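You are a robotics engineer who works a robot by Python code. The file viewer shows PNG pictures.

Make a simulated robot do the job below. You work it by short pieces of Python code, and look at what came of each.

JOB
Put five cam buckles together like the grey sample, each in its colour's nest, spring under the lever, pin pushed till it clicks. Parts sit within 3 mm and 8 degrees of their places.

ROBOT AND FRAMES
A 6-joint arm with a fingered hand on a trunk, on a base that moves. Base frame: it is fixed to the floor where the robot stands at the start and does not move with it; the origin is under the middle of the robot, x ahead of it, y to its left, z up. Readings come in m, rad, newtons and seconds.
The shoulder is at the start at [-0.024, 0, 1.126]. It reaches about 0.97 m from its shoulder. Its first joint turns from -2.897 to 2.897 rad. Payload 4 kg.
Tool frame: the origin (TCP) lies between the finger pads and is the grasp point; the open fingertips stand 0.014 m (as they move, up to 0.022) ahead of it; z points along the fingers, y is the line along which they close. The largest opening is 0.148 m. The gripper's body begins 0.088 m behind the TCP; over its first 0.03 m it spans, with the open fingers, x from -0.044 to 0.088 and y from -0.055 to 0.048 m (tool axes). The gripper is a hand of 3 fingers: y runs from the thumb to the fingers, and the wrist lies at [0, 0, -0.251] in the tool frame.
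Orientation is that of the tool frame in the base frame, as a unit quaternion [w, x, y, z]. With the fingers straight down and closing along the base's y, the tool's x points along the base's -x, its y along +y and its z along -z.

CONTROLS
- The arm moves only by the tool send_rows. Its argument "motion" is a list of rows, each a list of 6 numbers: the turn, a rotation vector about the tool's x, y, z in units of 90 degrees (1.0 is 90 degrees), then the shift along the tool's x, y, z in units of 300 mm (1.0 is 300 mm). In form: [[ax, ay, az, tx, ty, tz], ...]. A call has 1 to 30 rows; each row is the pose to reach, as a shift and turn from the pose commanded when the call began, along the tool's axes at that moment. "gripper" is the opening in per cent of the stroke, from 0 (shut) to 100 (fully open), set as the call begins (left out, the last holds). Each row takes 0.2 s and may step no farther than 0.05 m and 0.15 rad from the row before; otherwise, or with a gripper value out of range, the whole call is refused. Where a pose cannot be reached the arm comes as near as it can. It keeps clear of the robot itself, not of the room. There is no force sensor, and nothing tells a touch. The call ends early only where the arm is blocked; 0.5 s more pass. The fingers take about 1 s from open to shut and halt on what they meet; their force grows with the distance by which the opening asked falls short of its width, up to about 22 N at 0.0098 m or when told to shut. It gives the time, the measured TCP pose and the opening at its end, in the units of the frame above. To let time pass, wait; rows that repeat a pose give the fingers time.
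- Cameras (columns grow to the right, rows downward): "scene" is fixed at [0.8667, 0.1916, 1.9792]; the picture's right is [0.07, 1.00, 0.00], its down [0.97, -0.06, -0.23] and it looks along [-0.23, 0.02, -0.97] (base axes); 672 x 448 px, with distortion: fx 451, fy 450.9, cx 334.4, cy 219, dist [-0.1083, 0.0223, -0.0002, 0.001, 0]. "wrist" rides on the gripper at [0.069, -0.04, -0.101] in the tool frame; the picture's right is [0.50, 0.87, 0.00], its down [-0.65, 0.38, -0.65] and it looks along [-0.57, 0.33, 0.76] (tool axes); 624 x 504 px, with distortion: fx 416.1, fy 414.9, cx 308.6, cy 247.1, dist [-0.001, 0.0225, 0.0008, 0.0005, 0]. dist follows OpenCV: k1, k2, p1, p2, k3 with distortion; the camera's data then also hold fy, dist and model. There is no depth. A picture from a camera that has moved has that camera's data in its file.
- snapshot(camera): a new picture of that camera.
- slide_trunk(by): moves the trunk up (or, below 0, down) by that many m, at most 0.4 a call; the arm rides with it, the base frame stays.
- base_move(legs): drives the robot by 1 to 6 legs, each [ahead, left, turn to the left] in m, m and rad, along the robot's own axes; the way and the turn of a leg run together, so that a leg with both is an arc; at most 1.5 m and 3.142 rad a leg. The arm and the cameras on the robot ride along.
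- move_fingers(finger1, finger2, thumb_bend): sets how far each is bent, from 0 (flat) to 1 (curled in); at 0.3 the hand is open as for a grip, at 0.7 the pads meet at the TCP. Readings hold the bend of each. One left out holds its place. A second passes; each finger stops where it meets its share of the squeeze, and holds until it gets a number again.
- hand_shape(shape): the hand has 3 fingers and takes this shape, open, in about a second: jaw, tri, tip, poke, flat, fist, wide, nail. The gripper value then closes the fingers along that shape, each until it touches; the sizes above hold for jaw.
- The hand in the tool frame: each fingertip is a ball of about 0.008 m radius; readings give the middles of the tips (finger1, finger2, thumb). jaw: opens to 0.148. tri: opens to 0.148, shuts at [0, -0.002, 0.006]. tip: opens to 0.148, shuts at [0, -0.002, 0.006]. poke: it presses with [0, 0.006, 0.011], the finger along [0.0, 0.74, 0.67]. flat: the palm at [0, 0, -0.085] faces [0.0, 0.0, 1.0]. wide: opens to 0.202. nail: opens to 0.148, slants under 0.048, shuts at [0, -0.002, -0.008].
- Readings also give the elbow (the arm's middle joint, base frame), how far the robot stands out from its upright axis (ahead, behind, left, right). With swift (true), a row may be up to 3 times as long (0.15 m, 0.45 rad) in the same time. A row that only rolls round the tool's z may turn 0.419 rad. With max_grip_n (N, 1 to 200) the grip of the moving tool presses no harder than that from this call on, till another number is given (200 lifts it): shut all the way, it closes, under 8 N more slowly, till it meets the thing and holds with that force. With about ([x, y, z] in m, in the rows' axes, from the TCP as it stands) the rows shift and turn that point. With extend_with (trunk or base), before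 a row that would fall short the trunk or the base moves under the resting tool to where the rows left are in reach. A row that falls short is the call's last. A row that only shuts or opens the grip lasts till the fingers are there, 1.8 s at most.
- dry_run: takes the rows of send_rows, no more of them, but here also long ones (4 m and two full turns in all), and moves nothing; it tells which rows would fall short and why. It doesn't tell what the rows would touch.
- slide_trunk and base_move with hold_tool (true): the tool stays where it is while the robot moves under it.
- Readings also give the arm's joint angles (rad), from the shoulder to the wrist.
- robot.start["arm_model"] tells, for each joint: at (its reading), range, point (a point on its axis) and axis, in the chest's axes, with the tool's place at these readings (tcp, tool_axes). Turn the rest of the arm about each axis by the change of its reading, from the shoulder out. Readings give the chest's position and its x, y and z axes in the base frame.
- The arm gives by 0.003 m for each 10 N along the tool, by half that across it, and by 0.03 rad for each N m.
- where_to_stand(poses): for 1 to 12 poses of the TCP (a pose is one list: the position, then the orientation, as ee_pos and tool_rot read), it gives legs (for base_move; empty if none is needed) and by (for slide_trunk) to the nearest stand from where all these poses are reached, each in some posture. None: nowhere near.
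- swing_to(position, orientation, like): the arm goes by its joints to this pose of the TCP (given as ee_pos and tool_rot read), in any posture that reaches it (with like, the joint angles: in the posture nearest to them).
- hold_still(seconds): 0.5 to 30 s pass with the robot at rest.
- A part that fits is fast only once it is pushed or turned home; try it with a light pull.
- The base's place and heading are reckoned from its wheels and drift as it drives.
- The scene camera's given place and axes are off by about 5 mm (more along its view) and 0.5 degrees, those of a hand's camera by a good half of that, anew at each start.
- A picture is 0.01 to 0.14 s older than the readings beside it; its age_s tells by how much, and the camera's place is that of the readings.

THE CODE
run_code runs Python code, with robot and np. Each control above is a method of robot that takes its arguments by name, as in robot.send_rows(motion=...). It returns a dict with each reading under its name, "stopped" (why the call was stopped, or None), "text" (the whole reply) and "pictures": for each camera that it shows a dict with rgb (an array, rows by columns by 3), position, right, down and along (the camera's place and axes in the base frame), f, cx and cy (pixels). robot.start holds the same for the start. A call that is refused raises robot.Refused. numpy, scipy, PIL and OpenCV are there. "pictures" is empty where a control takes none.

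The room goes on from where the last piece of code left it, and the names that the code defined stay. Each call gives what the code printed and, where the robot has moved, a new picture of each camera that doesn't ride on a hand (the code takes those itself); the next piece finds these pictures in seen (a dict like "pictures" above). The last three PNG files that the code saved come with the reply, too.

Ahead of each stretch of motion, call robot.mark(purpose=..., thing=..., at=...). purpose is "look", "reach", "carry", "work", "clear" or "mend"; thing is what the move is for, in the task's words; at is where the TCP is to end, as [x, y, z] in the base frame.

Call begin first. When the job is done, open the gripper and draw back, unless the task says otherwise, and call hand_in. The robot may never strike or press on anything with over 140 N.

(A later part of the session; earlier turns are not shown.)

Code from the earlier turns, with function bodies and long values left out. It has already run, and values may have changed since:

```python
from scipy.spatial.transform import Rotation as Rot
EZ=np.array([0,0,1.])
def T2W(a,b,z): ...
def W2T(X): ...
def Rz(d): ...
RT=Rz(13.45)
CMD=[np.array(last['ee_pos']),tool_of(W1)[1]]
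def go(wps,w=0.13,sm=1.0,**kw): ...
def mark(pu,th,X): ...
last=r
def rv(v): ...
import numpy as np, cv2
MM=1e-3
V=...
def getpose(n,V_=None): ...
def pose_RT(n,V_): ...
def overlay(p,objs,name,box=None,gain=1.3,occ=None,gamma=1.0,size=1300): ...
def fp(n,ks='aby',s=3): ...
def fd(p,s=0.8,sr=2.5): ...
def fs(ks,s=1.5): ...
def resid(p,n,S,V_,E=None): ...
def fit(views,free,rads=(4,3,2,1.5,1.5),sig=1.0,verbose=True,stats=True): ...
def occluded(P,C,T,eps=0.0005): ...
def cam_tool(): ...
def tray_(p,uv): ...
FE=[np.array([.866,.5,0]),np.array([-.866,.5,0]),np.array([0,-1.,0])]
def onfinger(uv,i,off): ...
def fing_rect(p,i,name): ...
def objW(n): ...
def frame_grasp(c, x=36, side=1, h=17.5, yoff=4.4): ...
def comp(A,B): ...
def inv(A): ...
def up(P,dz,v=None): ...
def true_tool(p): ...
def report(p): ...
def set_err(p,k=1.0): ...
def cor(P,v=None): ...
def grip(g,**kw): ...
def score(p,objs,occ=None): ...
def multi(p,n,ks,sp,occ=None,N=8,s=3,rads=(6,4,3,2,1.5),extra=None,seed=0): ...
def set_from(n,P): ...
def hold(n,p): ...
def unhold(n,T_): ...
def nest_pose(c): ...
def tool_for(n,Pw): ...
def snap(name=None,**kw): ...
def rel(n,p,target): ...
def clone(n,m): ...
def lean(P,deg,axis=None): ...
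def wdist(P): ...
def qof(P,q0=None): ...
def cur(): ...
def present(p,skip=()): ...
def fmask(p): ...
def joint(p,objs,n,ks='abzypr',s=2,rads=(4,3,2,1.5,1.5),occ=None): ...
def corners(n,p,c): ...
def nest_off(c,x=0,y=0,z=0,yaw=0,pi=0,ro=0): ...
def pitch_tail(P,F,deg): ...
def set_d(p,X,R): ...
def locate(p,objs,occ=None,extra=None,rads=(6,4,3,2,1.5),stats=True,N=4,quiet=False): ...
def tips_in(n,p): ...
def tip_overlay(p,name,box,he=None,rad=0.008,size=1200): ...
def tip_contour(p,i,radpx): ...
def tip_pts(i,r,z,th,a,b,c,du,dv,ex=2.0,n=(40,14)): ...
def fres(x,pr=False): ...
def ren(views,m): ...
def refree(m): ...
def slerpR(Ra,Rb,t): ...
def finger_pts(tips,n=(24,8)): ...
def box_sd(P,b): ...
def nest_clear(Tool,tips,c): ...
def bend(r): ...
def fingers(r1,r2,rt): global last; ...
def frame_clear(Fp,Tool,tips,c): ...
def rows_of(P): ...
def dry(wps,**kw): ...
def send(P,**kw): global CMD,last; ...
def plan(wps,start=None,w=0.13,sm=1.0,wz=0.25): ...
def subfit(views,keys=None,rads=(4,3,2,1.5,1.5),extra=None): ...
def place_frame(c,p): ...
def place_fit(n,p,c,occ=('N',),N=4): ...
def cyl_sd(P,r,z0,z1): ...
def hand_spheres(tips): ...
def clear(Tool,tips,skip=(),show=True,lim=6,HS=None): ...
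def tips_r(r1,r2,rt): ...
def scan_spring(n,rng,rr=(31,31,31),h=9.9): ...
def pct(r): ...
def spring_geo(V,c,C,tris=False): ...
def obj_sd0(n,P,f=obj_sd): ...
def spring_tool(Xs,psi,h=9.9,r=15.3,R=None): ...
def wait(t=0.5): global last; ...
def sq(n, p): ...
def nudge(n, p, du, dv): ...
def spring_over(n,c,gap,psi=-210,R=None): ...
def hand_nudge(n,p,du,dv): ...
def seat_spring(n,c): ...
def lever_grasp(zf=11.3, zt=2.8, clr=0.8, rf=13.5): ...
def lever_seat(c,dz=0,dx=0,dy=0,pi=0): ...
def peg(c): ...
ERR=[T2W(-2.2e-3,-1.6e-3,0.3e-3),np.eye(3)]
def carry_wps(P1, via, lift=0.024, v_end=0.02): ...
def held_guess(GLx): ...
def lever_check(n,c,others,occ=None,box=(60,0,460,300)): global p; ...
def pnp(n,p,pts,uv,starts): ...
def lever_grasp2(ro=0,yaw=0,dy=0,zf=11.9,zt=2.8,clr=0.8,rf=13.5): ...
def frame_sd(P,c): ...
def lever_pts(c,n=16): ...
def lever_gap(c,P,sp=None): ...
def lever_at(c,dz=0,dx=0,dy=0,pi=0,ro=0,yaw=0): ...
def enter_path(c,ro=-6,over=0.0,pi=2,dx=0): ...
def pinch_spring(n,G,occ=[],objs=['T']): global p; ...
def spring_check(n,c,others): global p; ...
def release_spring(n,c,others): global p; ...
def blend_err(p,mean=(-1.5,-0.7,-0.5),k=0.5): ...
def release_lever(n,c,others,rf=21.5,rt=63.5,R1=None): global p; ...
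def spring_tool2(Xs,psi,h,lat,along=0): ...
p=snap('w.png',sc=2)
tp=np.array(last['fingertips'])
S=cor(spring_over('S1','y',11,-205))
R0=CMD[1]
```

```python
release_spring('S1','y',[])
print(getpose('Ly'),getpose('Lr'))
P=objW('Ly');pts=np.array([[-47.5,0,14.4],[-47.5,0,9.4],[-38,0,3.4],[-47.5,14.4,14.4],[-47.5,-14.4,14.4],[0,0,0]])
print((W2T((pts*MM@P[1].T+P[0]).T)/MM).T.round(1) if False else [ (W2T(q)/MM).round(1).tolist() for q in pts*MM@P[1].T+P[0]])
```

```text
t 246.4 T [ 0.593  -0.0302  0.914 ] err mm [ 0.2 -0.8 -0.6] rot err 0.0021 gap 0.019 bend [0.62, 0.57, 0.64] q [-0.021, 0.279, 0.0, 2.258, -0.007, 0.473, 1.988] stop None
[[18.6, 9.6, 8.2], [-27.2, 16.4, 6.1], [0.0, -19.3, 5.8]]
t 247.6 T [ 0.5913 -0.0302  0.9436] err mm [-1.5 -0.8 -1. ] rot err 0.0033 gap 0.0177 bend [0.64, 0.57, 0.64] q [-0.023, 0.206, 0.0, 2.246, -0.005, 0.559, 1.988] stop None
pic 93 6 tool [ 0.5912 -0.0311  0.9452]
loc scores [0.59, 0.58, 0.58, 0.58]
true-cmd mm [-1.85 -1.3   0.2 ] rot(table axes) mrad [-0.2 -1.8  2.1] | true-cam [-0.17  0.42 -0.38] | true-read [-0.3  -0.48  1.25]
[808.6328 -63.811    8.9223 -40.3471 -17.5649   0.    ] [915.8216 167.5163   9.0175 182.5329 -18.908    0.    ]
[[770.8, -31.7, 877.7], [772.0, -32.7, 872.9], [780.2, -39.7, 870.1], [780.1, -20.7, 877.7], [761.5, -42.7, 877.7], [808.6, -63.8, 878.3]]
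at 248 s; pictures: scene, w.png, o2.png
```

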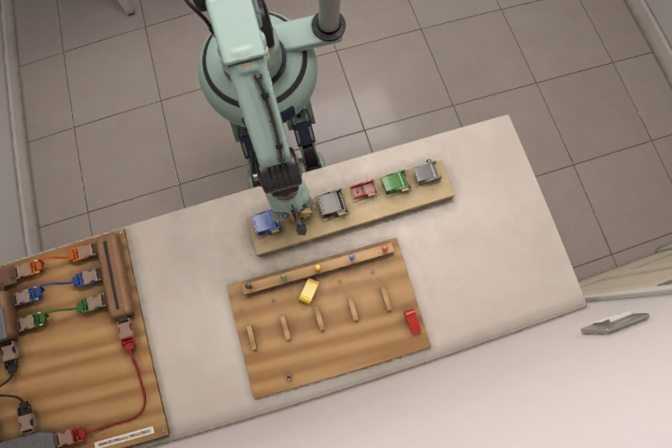

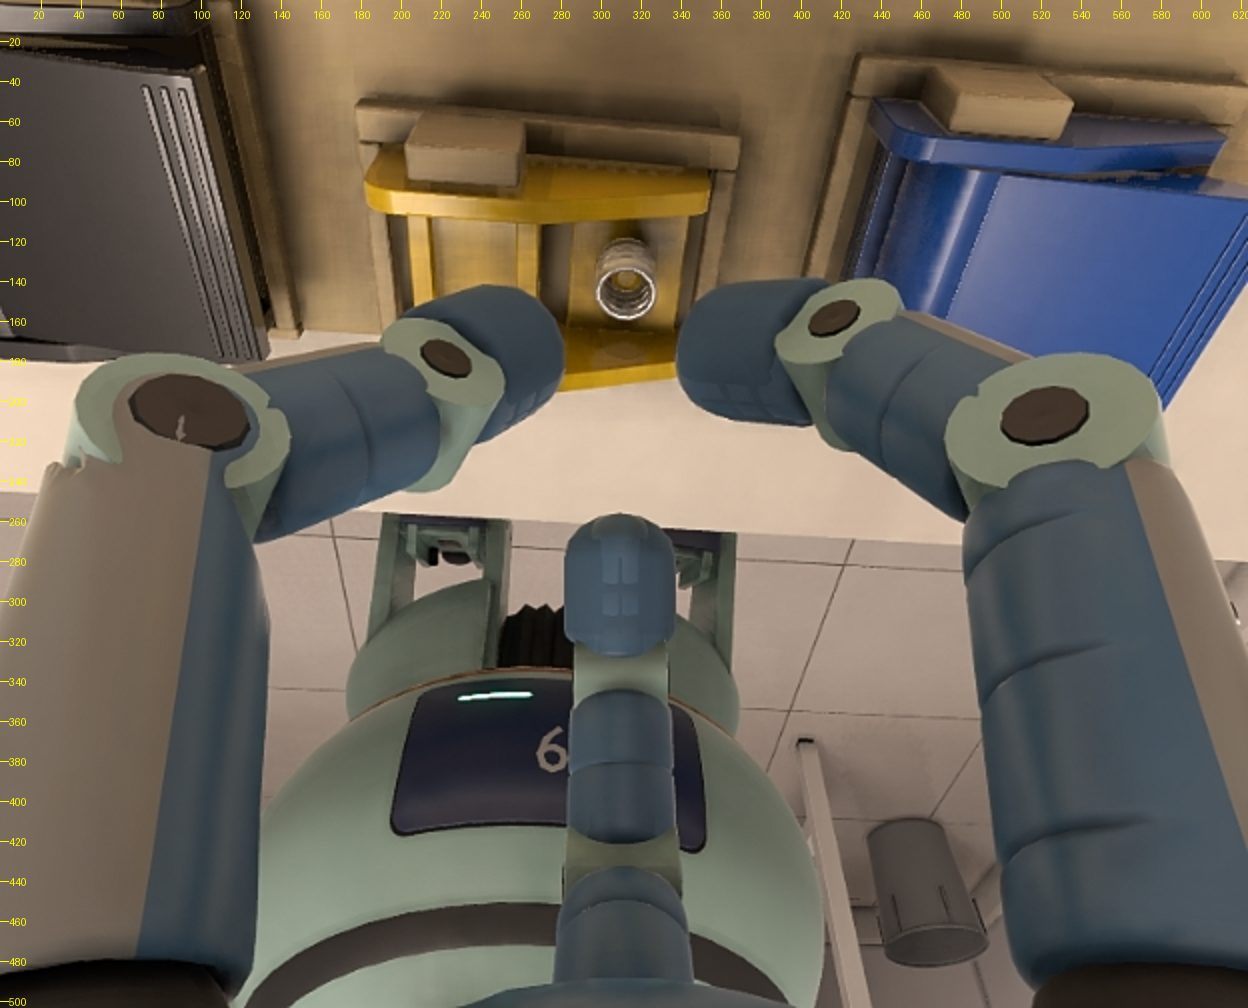

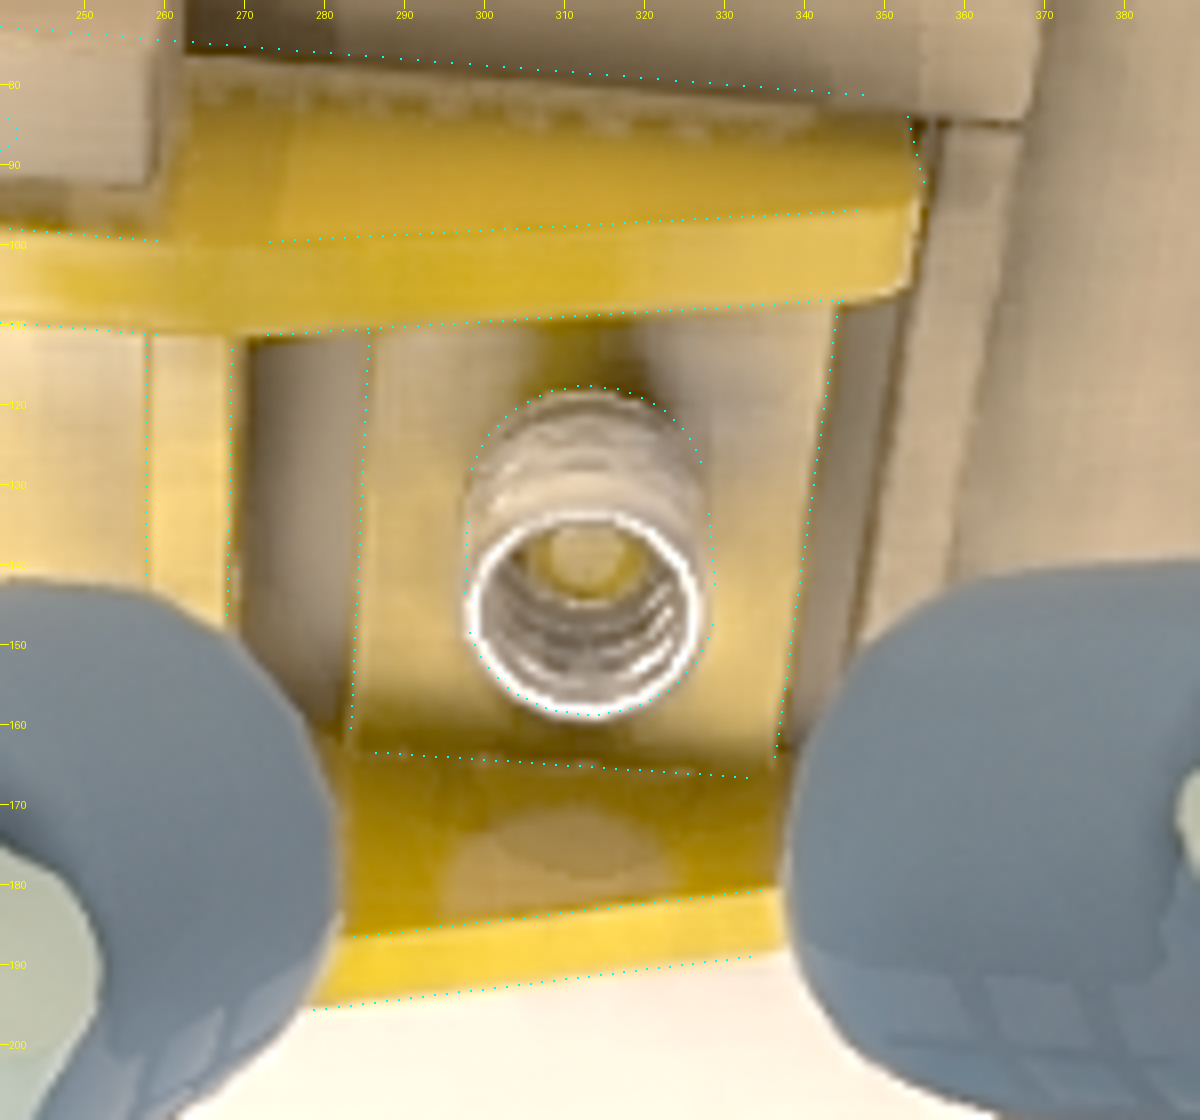

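```python
def across_grasp(c,xc=-3.5,zc=3.5,pitch=0,rf=10,clr=0.8):
    # tool pose in the lever's axes: thumb on the +y face, two fingers on the -y face
    w=(V['w'+c]-9.2)/2
    R=Rot.from_euler('y',pitch,degrees=True).as_matrix()@np.column_stack([[1,0,0],[0,-1,0],[0,0,-1]])
    F_=np.array([xc,-(w+9.2+clr),zc]);return (F_-R@np.array([0,rf/2,6]))*MM,R
def on_bar(i,a=860.0,dz=0,pi=-1.0):
    Tt_=objW('T');x=V['bx']+i*V['bp']
    return comp(Tt_,(np.array([x+29.5,-(a-720.0),9.0+dz])*MM,Rot.from_euler('y',pi,degrees=True).as_matrix()))
B=on_bar(2);print(W2T(B[0])/MM,Rot.from_matrix(RT.T@B[1]).as_euler('ZYX',degrees=True))
f_=lambda o1,k=3:[(round(o[0],1),o[1],o[2]) for o in o1[:k]]
for xc,zc,pitch in [(-3.5,3.5,17.6),(-2,3.0,17.6),(-3.5,3.5,12),(-3.5,3.5,22),(-2.5,3.5,22)]:
    g=across_grasp('y',xc,zc,pitch);G=comp(objW('Ly'),g)
    tp=tips_r(10,10,46.5)
    print(xc,zc,pitch,'tilt',np.degrees(np.arccos(-G[1][2,2])).round(1),qof(G)[0][4:],((tp@g[1].T+g[0])/MM).round(1).tolist(),'z',((tp@G[1].T+G[0])[:,2]/MM-869.4).round(1))
    print('   pick',f_(clear(G,tp,(),False),5))
    Gp=comp(on_bar(2),(g[0]+np.array([0,4.5,0])*MM,g[1]));print('   set',f_(clear(Gp,tips_r(17,17,44),('Ly',),False)),qof(Gp))
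```

```text
[862.8683 -15.5088 878.3566] [89.2694 -1.      0.    ]
-3.5 3.5 17.6 tilt 0.0 [0.01 0.8  2.17] [[4.8, -24.4, 0.9], [-11.8, -24.4, 6.1], [-3.5, 27.1, 3.5]] z [11.2 11.2 11.2]
   pick [(-2.8, 'T', 'f2k'), (-2.8, 'T', 'f2'), (-0.3, 'T', 'th'), (1.2, 'Ly', 'f1'), (1.2, 'Ly', 'f2')]
   set [(-2.4, 'T', 'f1'), (-1.3, 'T', 'f2'), (4.9, 'T', 'th')] (array([-0.16,  0.95,  0.  ,  1.02, -0.35,  1.1 ,  0.29]), np.float64(0.0))
-2 3.0 17.6 tilt 0.0 [0.01 0.81 2.17] [[6.3, -24.4, 0.4], [-10.3, -24.4, 5.6], [-2.0, 27.1, 3.0]] z [11.1 11.1 11.1]
   pick [(-1.7, 'T', 'f2k'), (-1.6, 'T', 'f2'), (-0.9, 'T', 'th'), (1.2, 'Ly', 'f2'), (1.2, 'Ly', 'f1')]
   set [(-2.9, 'T', 'f1'), (-1.0, 'T', 'f2'), (4.4, 'T', 'th')] (array([-0.16,  0.95,  0.  ,  1.02, -0.35,  1.11,  0.3 ]), np.float64(0.0))
-3.5 3.5 12 tilt 5.6 [-0.09  0.68  2.27] [[5.0, -24.4, 1.7], [-12.0, -24.4, 5.3], [-3.5, 27.1, 3.5]] z [12.  10.3 11.2]
   pick [(-4.2, 'T', 'f2k'), (-3.2, 'T', 'f2'), (0.1, 'T', 'th'), (1.2, 'Ly', 'f1'), (1.2, 'Ly', 'f2')]
   set [(-2.0, 'T', 'f2'), (-0.7, 'T', 'f1'), (5.2, 'T', 'th')] (array([-0.12,  0.93,  0.  ,  1.04, -0.24,  1.07,  0.21]), np.float64(0.0))
-3.5 3.5 22 tilt 4.4 [0.07 0.91 2.12] [[4.5, -24.4, 0.3], [-11.5, -24.4, 6.7], [-3.5, 27.1, 3.5]] z [10.5 11.8 11.2]
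   pick [(-1.9, 'T', 'f2'), (-1.3, 'T', 'f2k'), (-0.2, 'T', 'th'), (0.4, 'T', 'f1'), (1.2, 'Ly', 'f1')]
   set [(-3.7, 'T', 'f1'), (-0.6, 'T', 'f2'), (4.3, 'table', 'f1')] (array([-0.19,  0.97,  0.  ,  1.  , -0.43,  1.14,  0.36]), np.float64(0.0))
-2.5 3.5 22 tilt 4.4 [0.07 0.91 2.12] [[5.5, -24.4, 0.3], [-10.5, -24.4, 6.7], [-2.5, 27.1, 3.5]] z [10.8 12.1 11.5]
   pick [(-1.4, 'T', 'f2'), (-0.9, 'T', 'th'), (-0.5, 'T', 'f2k'), (0.7, 'T', 'f1'), (1.2, 'Ly', 'f2')]
   set [(-3.6, 'T', 'f1'), (-0.3, 'T', 'f2'), (4.3, 'table', 'f1')] (array([-0.19,  0.97,  0.  ,  1.  , -0.43,  1.14,  0.36]), np.float64(0.0))
at 248 s; pictures: none, as the robot has not moved
```

```python
def across2(c,xc,zc,pitch,yaw,rf,clr=0.3,roll=0):
    # fingers' radii differ so that both lie on the -y face
    w=(V['w'+c]-9.2)/2
    R=Rot.from_euler('y',pitch,degrees=True).as_matrix()@Rot.from_euler('x',roll,degrees=True).as_matrix()@Rz(yaw)@np.column_stack([[1,0,0],[0,-1,0],[0,0,-1]])
    e=[R@FE[i] for i in range(3)]
    k=e[0][1]/e[1][1];r1=2*rf/(1+k);r2=r1*k
    F_=np.array([xc,-(w+9.0+clr),zc]);X=F_-(e[0]*r1+e[1]*r2)/2-R[:,2]*6
    rt=(w+9.0-(X+R[:,2]*6)[1])/e[2][1]
    return (X*MM,R),(r1,r2,rt)
res=[]
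for xc in (-3.5,-2,-0.5):
 for zc in (2.5,4):
  for pitch in (17.6,23,28):
   for yaw in (-5,0,6,12):
    for roll in (-8,0,8):
     g,rr=across2('y',xc,zc,pitch,yaw,9,roll=roll);G=comp(objW('Ly'),g)
     if min(rr[:2])<5.5: continue
     tp=tips_r(rr[0],rr[1],rr[2]+2);o=clear(G,tp,('Ly',),False)
     res.append((o[0][0],xc,zc,pitch,yaw,roll,np.round(rr,1).tolist(),f_(o),((tp@g[1].T+g[0])/MM).round(1).tolist()))
res.sort(key=lambda r:-r[0])
for r_ in res[:14]: print(r_[1:])
```

```text
(-0.5, 4, 23, 6, 0, [10.6, 7.4, 43.0], [(0.6, 'T', 'f2'), (1.6, 'T', 'f1'), (1.7, 'T', 'f2k')], [[6.7, -23.7, 0.9], [-7.7, -23.7, 7.1], [-6.6, 25.4, 6.6]])
(-0.5, 4, 28, 6, 0, [10.6, 7.4, 43.0], [(0.6, 'T', 'f1'), (2.1, 'T', 'f2'), (3.6, 'T', 'f2k')], [[6.4, -23.7, 0.3], [-7.4, -23.7, 7.7], [-6.3, 25.4, 7.1]])
(-0.5, 4, 28, 12, -8, [12.3, 5.7, 44.7], [(0.6, 'T', 'th'), (0.9, 'T', 'f1'), (3.9, 'T', 'f2')], [[6.5, -23.7, 0.3], [-7.5, -23.7, 7.7], [-15.6, 25.3, 4.2]])
(-0.5, 4, 28, 12, 0, [12.3, 5.7, 44.2], [(0.5, 'Pg', 'f2k'), (0.6, 'T', 'f1'), (1.3, 'T', 'f2')], [[6.5, -23.7, 0.3], [-7.5, -23.7, 7.7], [-12.3, 25.3, 10.3]])
(-0.5, 4, 23, -5, 8, [7.6, 10.4, 43.3], [(0.5, 'T', 'f2'), (1.2, 'T', 'f1'), (1.3, 'T', 'f2k')], [[6.7, -23.7, 0.9], [-7.7, -23.7, 7.1], [7.3, 25.3, 8.2]])
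(-0.5, 4, 23, 12, 0, [12.3, 5.7, 44.2], [(0.4, 'T', 'f2'), (0.8, 'Pg', 'f2k'), (1.3, 'T', 'f2k')], [[6.8, -23.7, 0.9], [-7.8, -23.7, 7.1], [-12.8, 25.3, 9.2]])
(-0.5, 4, 28, 0, 8, [9.0, 9.0, 43.0], [(0.3, 'T', 'f1'), (0.8, 'T', 'f2'), (1.9, 'Pg', 'f2k')], [[6.4, -23.7, 0.3], [-7.4, -23.7, 7.7], [2.7, 25.4, 10.1]])
(-0.5, 4, 28, -5, 8, [7.6, 10.4, 43.3], [(0.3, 'T', 'f1'), (0.5, 'T', 'th'), (1.5, 'T', 'f2')], [[6.4, -23.7, 0.3], [-7.4, -23.7, 7.7], [7.6, 25.3, 7.5]])
(-0.5, 2.5, 23, 12, 0, [12.3, 5.7, 44.2], [(0.3, 'T', 'f1'), (0.3, 'Pg', 'f2k'), (0.7, 'T', 'f2')], [[6.8, -23.7, -0.6], [-7.8, -23.7, 5.6], [-12.8, 25.3, 7.7]])
(-0.5, 4, 23, 0, 8, [9.0, 9.0, 43.0], [(0.3, 'T', 'f2'), (0.6, 'T', 'f2k'), (1.3, 'T', 'f1')], [[6.7, -23.7, 1.0], [-7.7, -23.7, 7.0], [2.2, 25.4, 10.3]])
(-0.5, 2.5, 23, 6, 0, [10.6, 7.4, 43.0], [(0.2, 'T', 'f1'), (1.0, 'T', 'f2'), (1.4, 'T', 'f2k')], [[6.7, -23.7, -0.6], [-7.7, -23.7, 5.6], [-6.6, 25.4, 5.1]])
(-2, 4, 28, 12, 0, [12.3, 5.7, 44.2], [(0.1, 'T', 'f1'), (0.4, 'T', 'f2'), (0.6, 'Pg', 'f2k')], [[5.0, -23.7, 0.3], [-9.0, -23.7, 7.7], [-13.8, 25.3, 10.3]])
(-2, 4, 28, 6, 0, [10.6, 7.4, 43.0], [(0.1, 'T', 'f1'), (1.2, 'T', 'f2'), (2.4, 'T', 'f2k')], [[4.9, -23.7, 0.3], [-8.9, -23.7, 7.7], [-7.8, 25.4, 7.1]])
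(-2, 4, 28, 12, -8, [12.3, 5.7, 44.7], [(0.1, 'T', 'th'), (0.4, 'T', 'f1'), (2.9, 'T', 'f2')], [[5.0, -23.7, 0.3], [-9.0, -23.7, 7.7], [-17.1, 25.3, 4.2]])
at 248 s; pictures: none, as the robot has not moved
```

```python
gY,rrY=across2('y',-1.2,3.3,24,6,9)
G=comp(objW('Ly'),gY);tp=tips_r(rrY[0],rrY[1],rrY[2]+2.2)
print(rrY,qof(G),((tp@gY[1].T+gY[0])/MM).round(1).tolist());clear(G,tp)
for dz in (0.005,0.012,0.026): clear(up(G,dz),tp,lim=3)
ERR[0],ERR[1]=[T2W(-1.4e-3,-2.2e-3,0.7e-3),np.eye(3)]
mark('reach','yellow lever',G[0])
fingers(rrY[0],rrY[1],rrY[2]+1.5)
R0=CMD[1]
go([(T2W(0.67,-0.05,0.962),slerpR(R0,G[1],0.4)),(T2W(0.765,-0.066,0.955),slerpR(R0,G[1],0.9)),cor(up(G,0.028),0.02)])
print((np.array(last['fingertips'])/MM).round(1).tolist())
p=snap('w.png',sc=2)
locate(p,['T','Ly','Pg','Py'])
overlay(p,['T','Ly','Pg','Py'],'o1.png',box=(0,0,624,504),gamma=0.8)
```

```text
(np.float64(10.638364819321366), np.float64(7.361635180678634), np.float64(42.951775660717075)) (array([0.08, 0.76, 0.  , 1.39, 0.09, 0.96, 1.99]), np.float64(0.0)) [[6.0, -23.7, 0.1], [-8.4, -23.7, 6.5], [-7.2, 25.6, 6.0]]
[(0.2, 'Ly', 'f1'), (0.4, 'T', 'f2'), (0.5, 'T', 'f1'), (0.7, 'Ly', 'f2'), (1.4, 'T', 'f2k'), (3.7, 'Ly', 'th'), (4.0, 'T', 'th'), (4.5, 'Pg', 'f2k')]
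[(0.9, 'Ly', 'f1'), (1.5, 'Ly', 'f2')]
(3.1, 'Ly', 'f1')
(12.7, 'Ly', 'f1')
t 248.6 T [ 0.5912 -0.0301  0.9431] err mm [-1.6 -0.8 -1.5] rot err 0.0021 gap 0.0367 bend [0.68, 0.67, 0.5] q [-0.023, 0.208, 0.0, 2.246, -0.005, 0.559, 1.988] stop None
[[10.8, 6.7, 6.4], [-10.8, 6.2, 7.8], [0.4, -45.0, 5.7]]
t 250.9 T [ 0.7941 -0.0744  0.9129] err mm [-0.9 -0.2 -1.6] rot err 0.0046 gap 0.0367 bend [0.68, 0.7, 0.5] q [0.075, 0.719, 0.0, 1.382, 0.08, 1.0, 2.002] stop None
[[10.8, 6.7, 6.4], [-7.3, 3.6, 5.9], [0.4, -45.0, 5.7]]
pic 94 6 tool [ 0.7932 -0.076   0.9146]
94:T n161 in0.94 r0.25; 94:Ly n217 in0.81 r0.35; 94:Pg n76 in0.80 r0.35; 94:Py n63 in0.81 r0.35;
d94 0=1.25(0.06) 1=-0.27(0.05) 2=-0.36(0.08) 3=0.82(1.27) 4=-0.88(1.15) 5=0.11(0.64)
loc scores [0.73, 0.72, 0.72, 0.64]
true-cmd mm [-0.6  -2.37 -0.3 ] rot(table axes) mrad [-3.7 -4.2  2.2] | true-cam [ 1.15 -0.55 -0.36] | true-read [ 0.3  -2.12  1.33]
at 251 s; pictures: scene, w.png, o1.png
```

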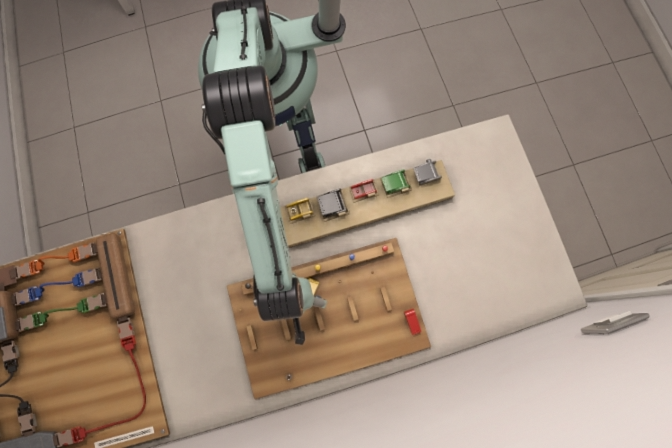

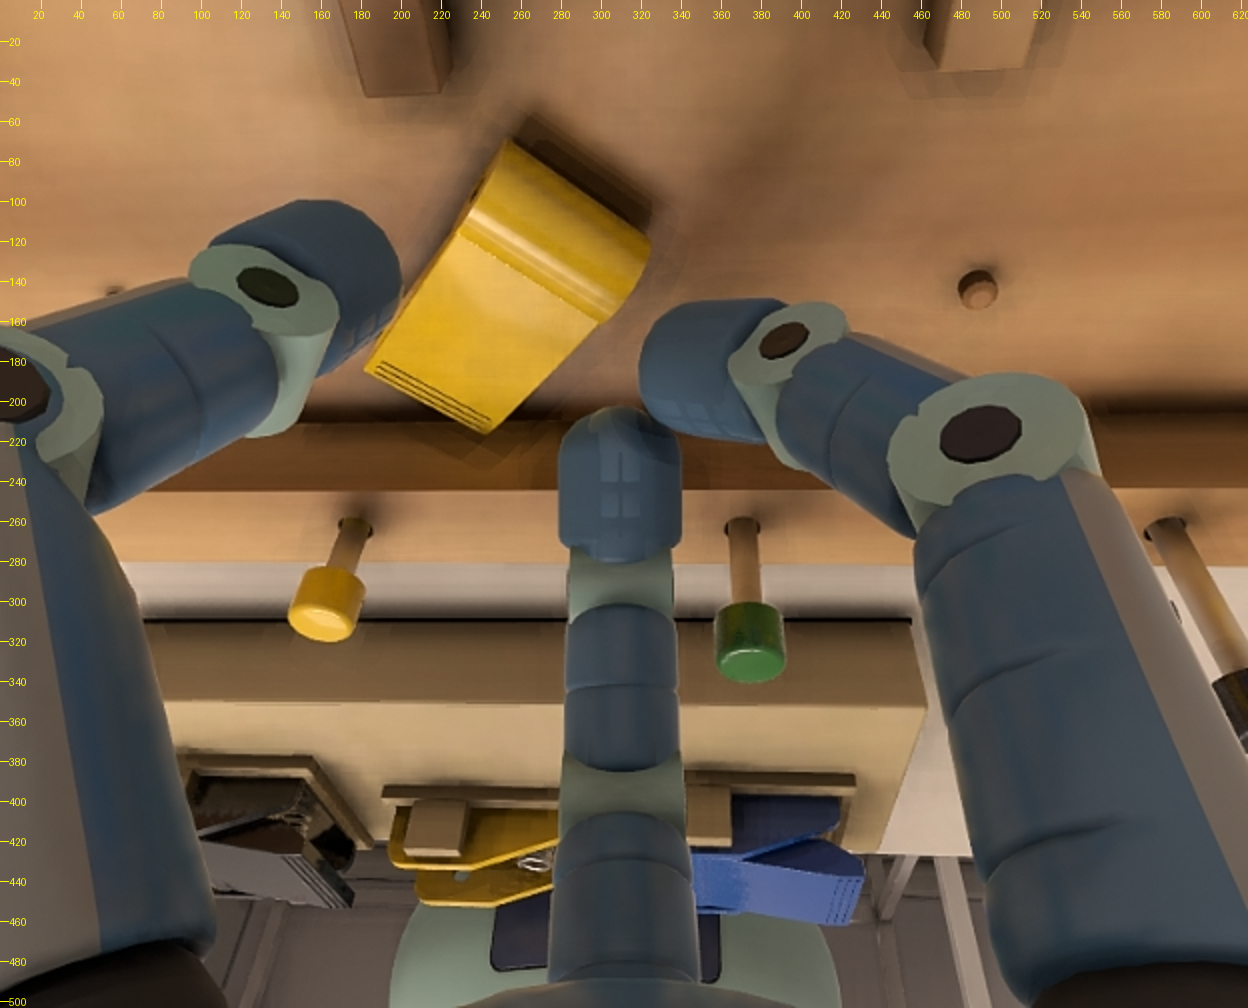

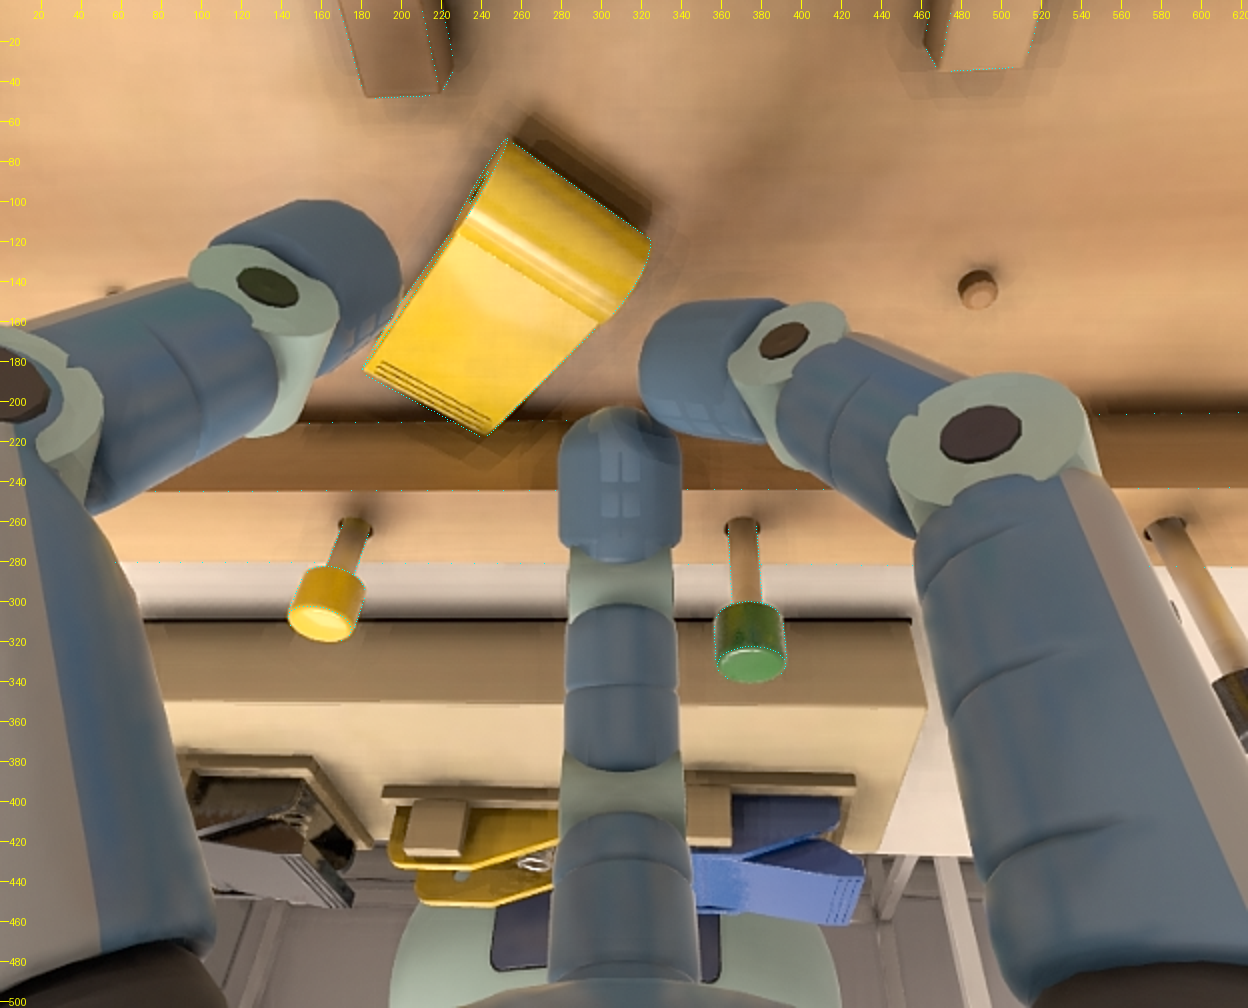

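```python
blend_err(p,mean=(-1.2,-2.3,0.4),k=0.6)
G=comp(objW('Ly'),gY);G=(G[0]+G[1]@np.array([0,-0.8,0])*MM,G[1])
clear(G,np.array(last['fingertips']))
go([cor(up(G,0.010),0.008),cor(G,0.004)],sm=0,max_grip_n=8)
fingers(None,None,31)
p=snap('w.png',sc=2)
locate(p,['T','Pg','Py'],['Ly'],stats=False)
d_=W2T(objW('Ly')[1][:,1])*-3.5;V['Ly.a']+=d_[0];V['Ly.b']+=d_[1]
multi(p,'Ly','abzypr',[1,1,.3,2,.5,.5],N=8,s=[3,3,1,4,2,2],rads=(6,4,3,2,1.5))
overlay(p,['T','Ly'],'o1.png',box=(120,60,420,300),gamma=0.8);print(tips_in('Ly',p))
```

```text
[(-0.1, 'Ly', 'f2'), (0.1, 'T', 'f1'), (0.2, 'T', 'f2'), (0.7, 'Ly', 'f1'), (1.4, 'T', 'f2k'), (3.3, 'T', 'th'), (4.4, 'Ly', 'th'), (5.2, 'Pg', 'f2k')]
t 252.2 T [ 0.794  -0.0744  0.8871] err mm [-0.9 -1.  -0.2] rot err 0.0082 gap 0.0367 bend [0.68, 0.7, 0.5] q [0.073, 0.759, 0.0, 1.393, 0.082, 0.949, 2.0] stop None
t 253.5 T [ 0.7945 -0.0741  0.8876] err mm [-0.3 -0.7  0.3] rot err 0.0069 gap 0.0282 bend [0.68, 0.7, 0.56] q [0.073, 0.764, 0.0, 1.382, 0.084, 0.962, 2.0] stop None
[[10.6, 7.6, 6.5], [-6.5, 5.4, 5.6], [0.7, -35.2, 6.9]]
pic 95 6 tool [ 0.7939 -0.0744  0.8873]
loc scores [0.71, 0.71, 0.71, 0.71]
true-cmd mm [-0.83 -1.88  0.37] rot(table axes) mrad [-5.4 -3.4  2.4] | true-cam [ 0.12 -0.84  0.3 ] | true-read [-0.52 -1.13  0.03]
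Ly scores [np.float64(0.83), np.float64(0.79), np.float64(0.67), np.float64(0.63), np.float64(0.57), np.float64(0.55), np.float64(0.53), np.float64(0.51)] -> [807.07 -66.84   9.24 -40.29 -18.87  -0.21]
[[  6.2 -21.3  -0.8]
 [ -9.  -21.    7.4]
 [ -7.   20.2   5. ]]
at 253 s; pictures: scene, w.png, o1.png
```

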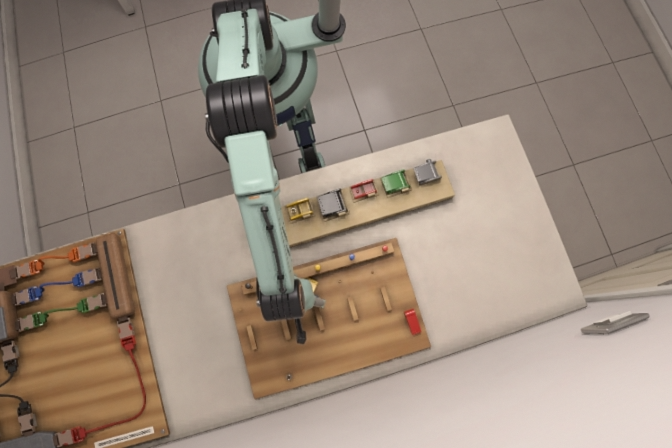

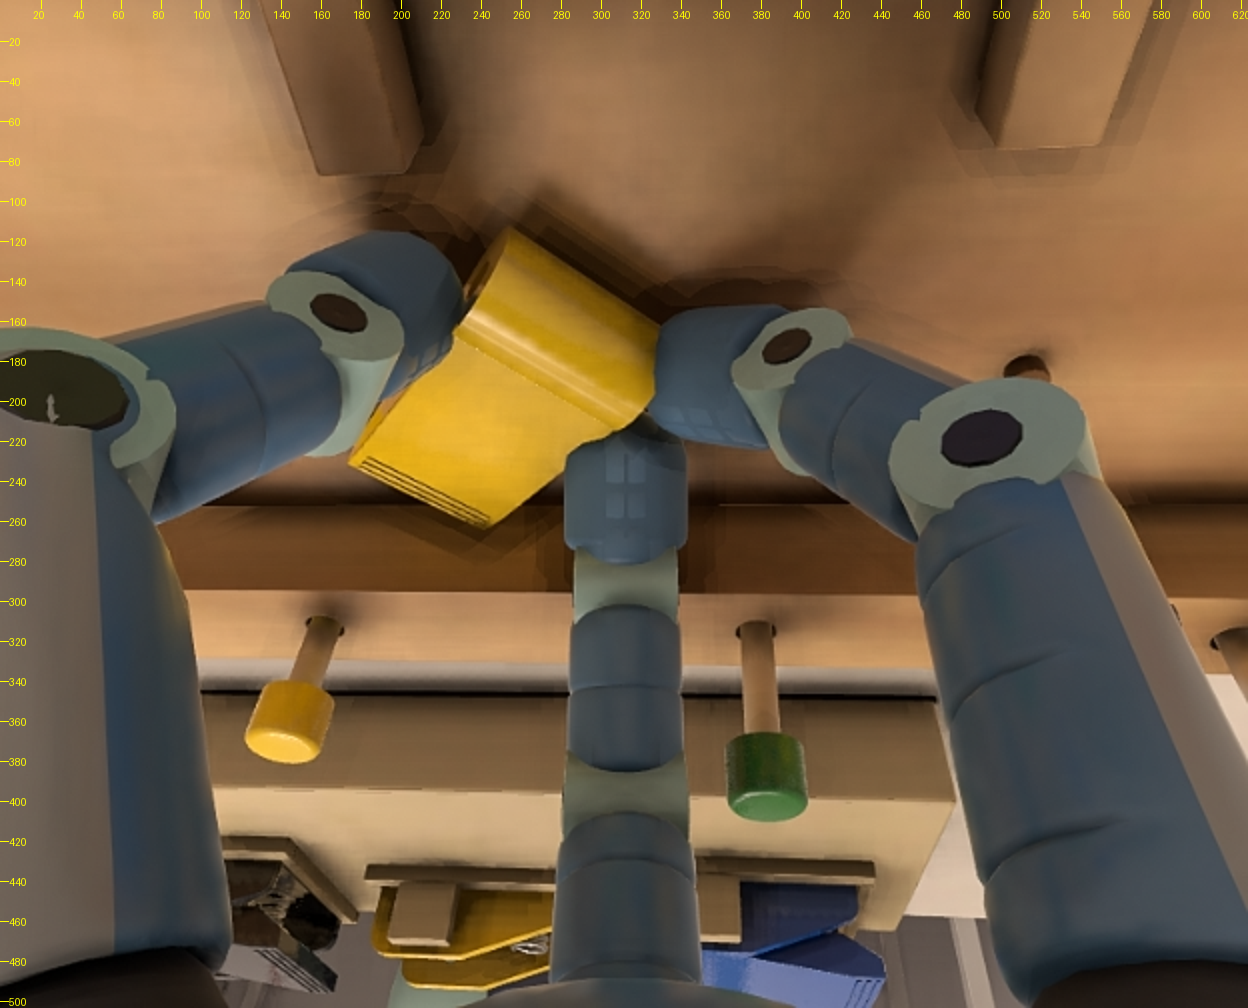

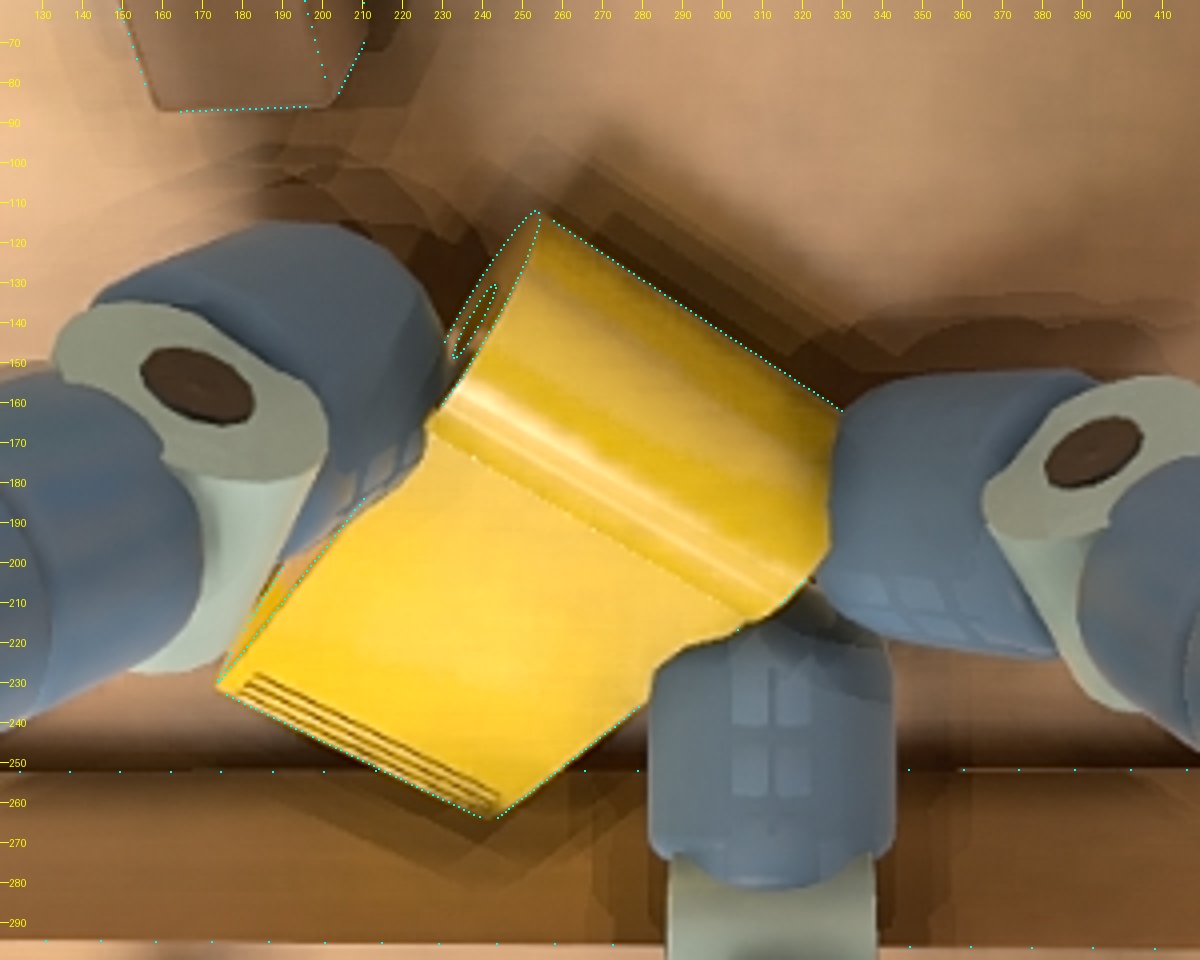

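```python
hold('Ly',p);print(getpose('Ly').round(2))
def on_bar(i,a=860.0,pi=0,gap=0.4,xb=32.0):
    Tt_=objW('T');x=V['bx']+i*V['bp'];t=np.radians(-pi);xe=min(38,xb+5.84)
    z=max(9.0,11.2-3.4*np.cos(t)+xe*np.sin(t))+gap
    return comp(Tt_,(np.array([x+xb,-(a-720.0),z])*MM,Rot.from_euler('y',pi,degrees=True).as_matrix()))
tp=np.array(last['fingertips'])
for pi in (-7,-5,-3):
    B=on_bar(2,pi=pi);T_=tool_for('Ly',B);print(pi,(W2T(B[0])/MM).round(1),qof(T_),f_(clear(T_,tp,(),False)),f_(clear(T_,tips_r(18,15,42),(),False)))
mark('carry','yellow lever',tool_for('Ly',on_bar(2,pi=-6))[0])
go([(CMD[0]+T2W(0.002,0,0.022),CMD[1],0.007)],sm=0)
p=snap('w.png',sc=2)
multi(p,'Ly','abzypr',[.3,.6,.3,.4,1,1],N=5,s=[1,2,1,2,3,3],rads=(4,3,2,1.5));print(tips_in('Ly',p))
```

```text
[  6.98 -14.23   8.46   6.04  25.15 179.91]
-7 [862.9 -13.  882.2] (array([-0.17,  0.95,  0.  ,  1.01, -0.37,  1.13,  0.21]), np.float64(0.0)) [(1.9, 'T', 'f1'), (7.1, 'T', 'f2'), (9.2, 'T', 'th')] [(0.9, 'T', 'f1'), (3.3, 'T', 'f2'), (8.8, 'T', 'f1k')]
-5 [862.9 -13.  880.9] (array([-0.19,  0.96,  0.  ,  1.  , -0.41,  1.14,  0.24]), np.float64(0.0)) [(0.3, 'T', 'f1'), (6.9, 'T', 'f2'), (8.1, 'T', 'th')] [(-0.9, 'T', 'f1'), (3.0, 'T', 'f2'), (6.6, 'T', 'f1k')]
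-3 [862.9 -13.  879.5] (array([-0.2 ,  0.98,  0.  ,  0.99, -0.45,  1.16,  0.26]), np.float64(0.0)) [(-1.3, 'T', 'f1'), (6.5, 'T', 'f1k'), (6.7, 'T', 'f2')] [(-2.7, 'T', 'f1'), (2.7, 'T', 'f2'), (4.6, 'T', 'f1k')]
t 254.7 T [ 0.7957 -0.0739  0.9074] err mm [-1.1 -0.5 -1.9] rot err 0.0071 gap 0.0276 bend [0.68, 0.7, 0.56] q [0.073, 0.733, 0.0, 1.372, 0.082, 1.004, 2.004] stop None
pic 96 6 tool [ 0.7946 -0.0746  0.9086]
Ly scores [np.float64(0.73), np.float64(0.73), np.float64(0.7), np.float64(0.63), np.float64(0.62)] -> [  6.98 -14.6    8.14   4.97  25.92 179.56]
[[  4.8 -20.5  -0.6]
 [ -9.4 -21.1   7.2]
 [ -6.7  19.9   4.8]]
at 255 s; pictures: scene, w.png
```

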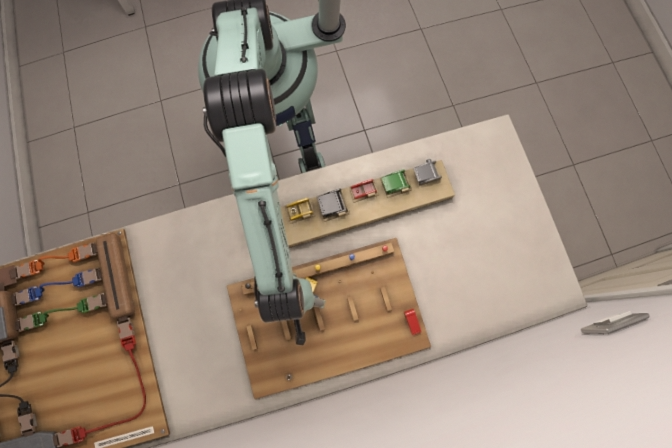

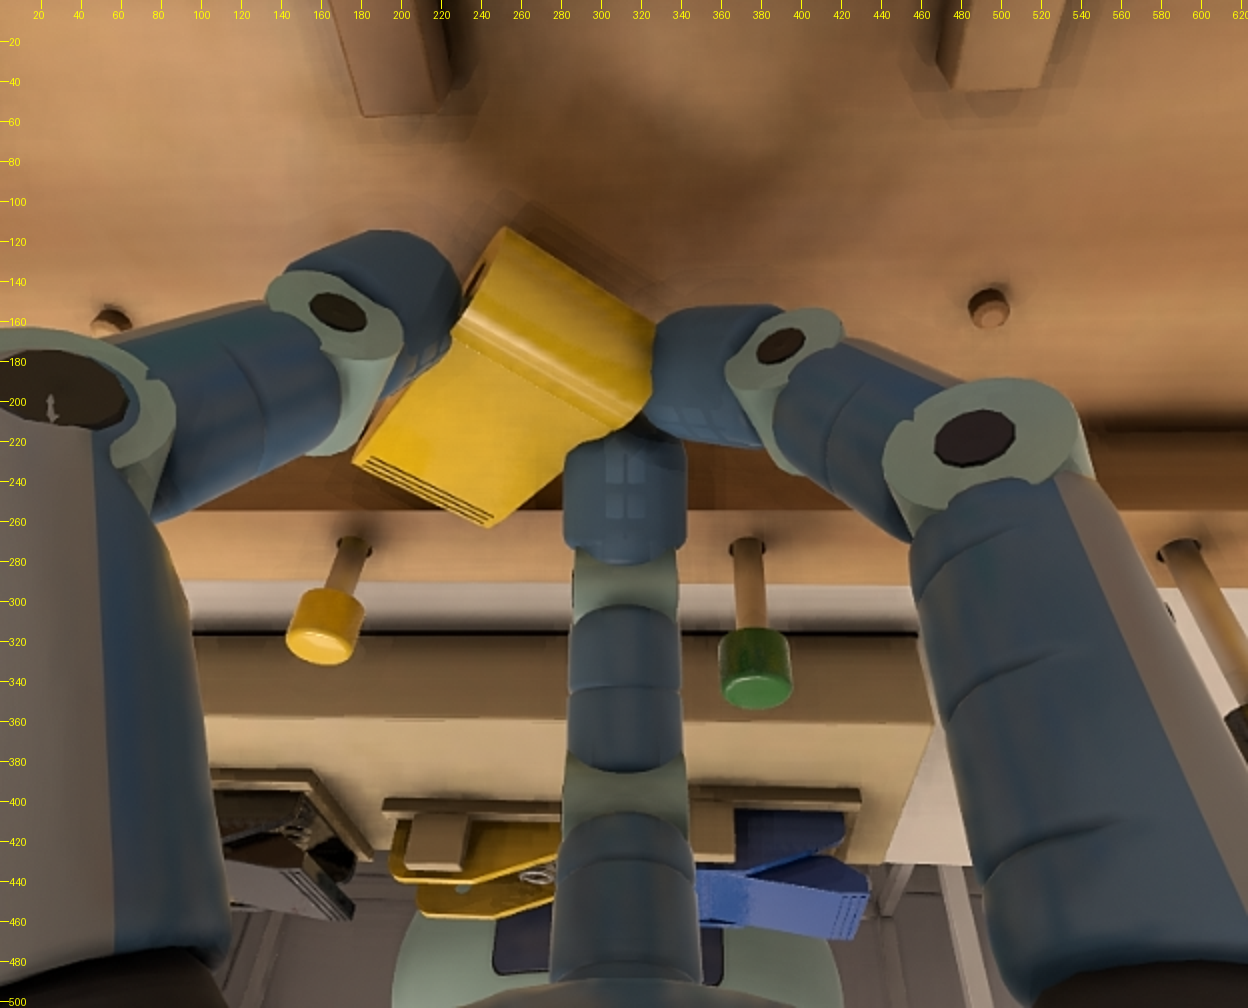

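```python
ERR[0],ERR[1]=[T2W(-1.2e-3,-2.2e-3,0.5e-3),np.eye(3)]
B=on_bar(2,pi=-6);T_=tool_for('Ly',B)
W_=[(T_[0]+EZ*0.020,T_[1])]
P=plan([cor(w_) for w_ in W_],w=0.14,sm=0)
worst=min(clear((X+ERR[0],R),np.array(last['fingertips']),(),False)[0][0] for X,R in P[::2]);print('hand clearance on the way',worst)
zmin=min((lever_pts('y')*MM@comp((X,R),pose_RT('Ly',V))[1].T+comp((X,R),pose_RT('Ly',V))[0])[:,2].min() for X,R in P);print(zmin/MM-869.4)
go([cor(W_[0]),cor(up(T_,0.006),0.007),cor(T_,0.003)],w=0.14,sm=0.7)
p=snap('w.png',sc=2)
locate(p,['T'],['Ly'],stats=False);rel('Ly',p,B)
overlay(p,['T','Ly'],'o1.png',box=(60,20,480,340),gamma=0.8)
```

```text
hand clearance on the way 11.041550863334075
20.181825758273703
t 259.4 T [ 0.8796 -0.0155  0.8878] err mm [ 0.3 -2.  -2.7] rot err 0.0057 gap 0.0275 bend [0.68, 0.7, 0.56] q [-0.183, 0.967, 0.0, 0.993, -0.408, 1.141, 0.25] stop None
pic 97 6 tool [ 0.8793 -0.0178  0.8903]
loc scores [0.68, 0.68, 0.68, 0.68]
true-cmd mm [-0.96 -3.21  0.02] rot(table axes) mrad [ 0.  -4.9  1.6] | true-cam [-0.98  0.99  0.19] | true-read [-1.29 -1.26  2.73]
Ly vs place: xyz mm [-1.08 -0.29 -0.44] yaw,pitch,roll [ 0.12 -0.   -0.27]
at 259 s; pictures: scene, w.png, o1.png
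```

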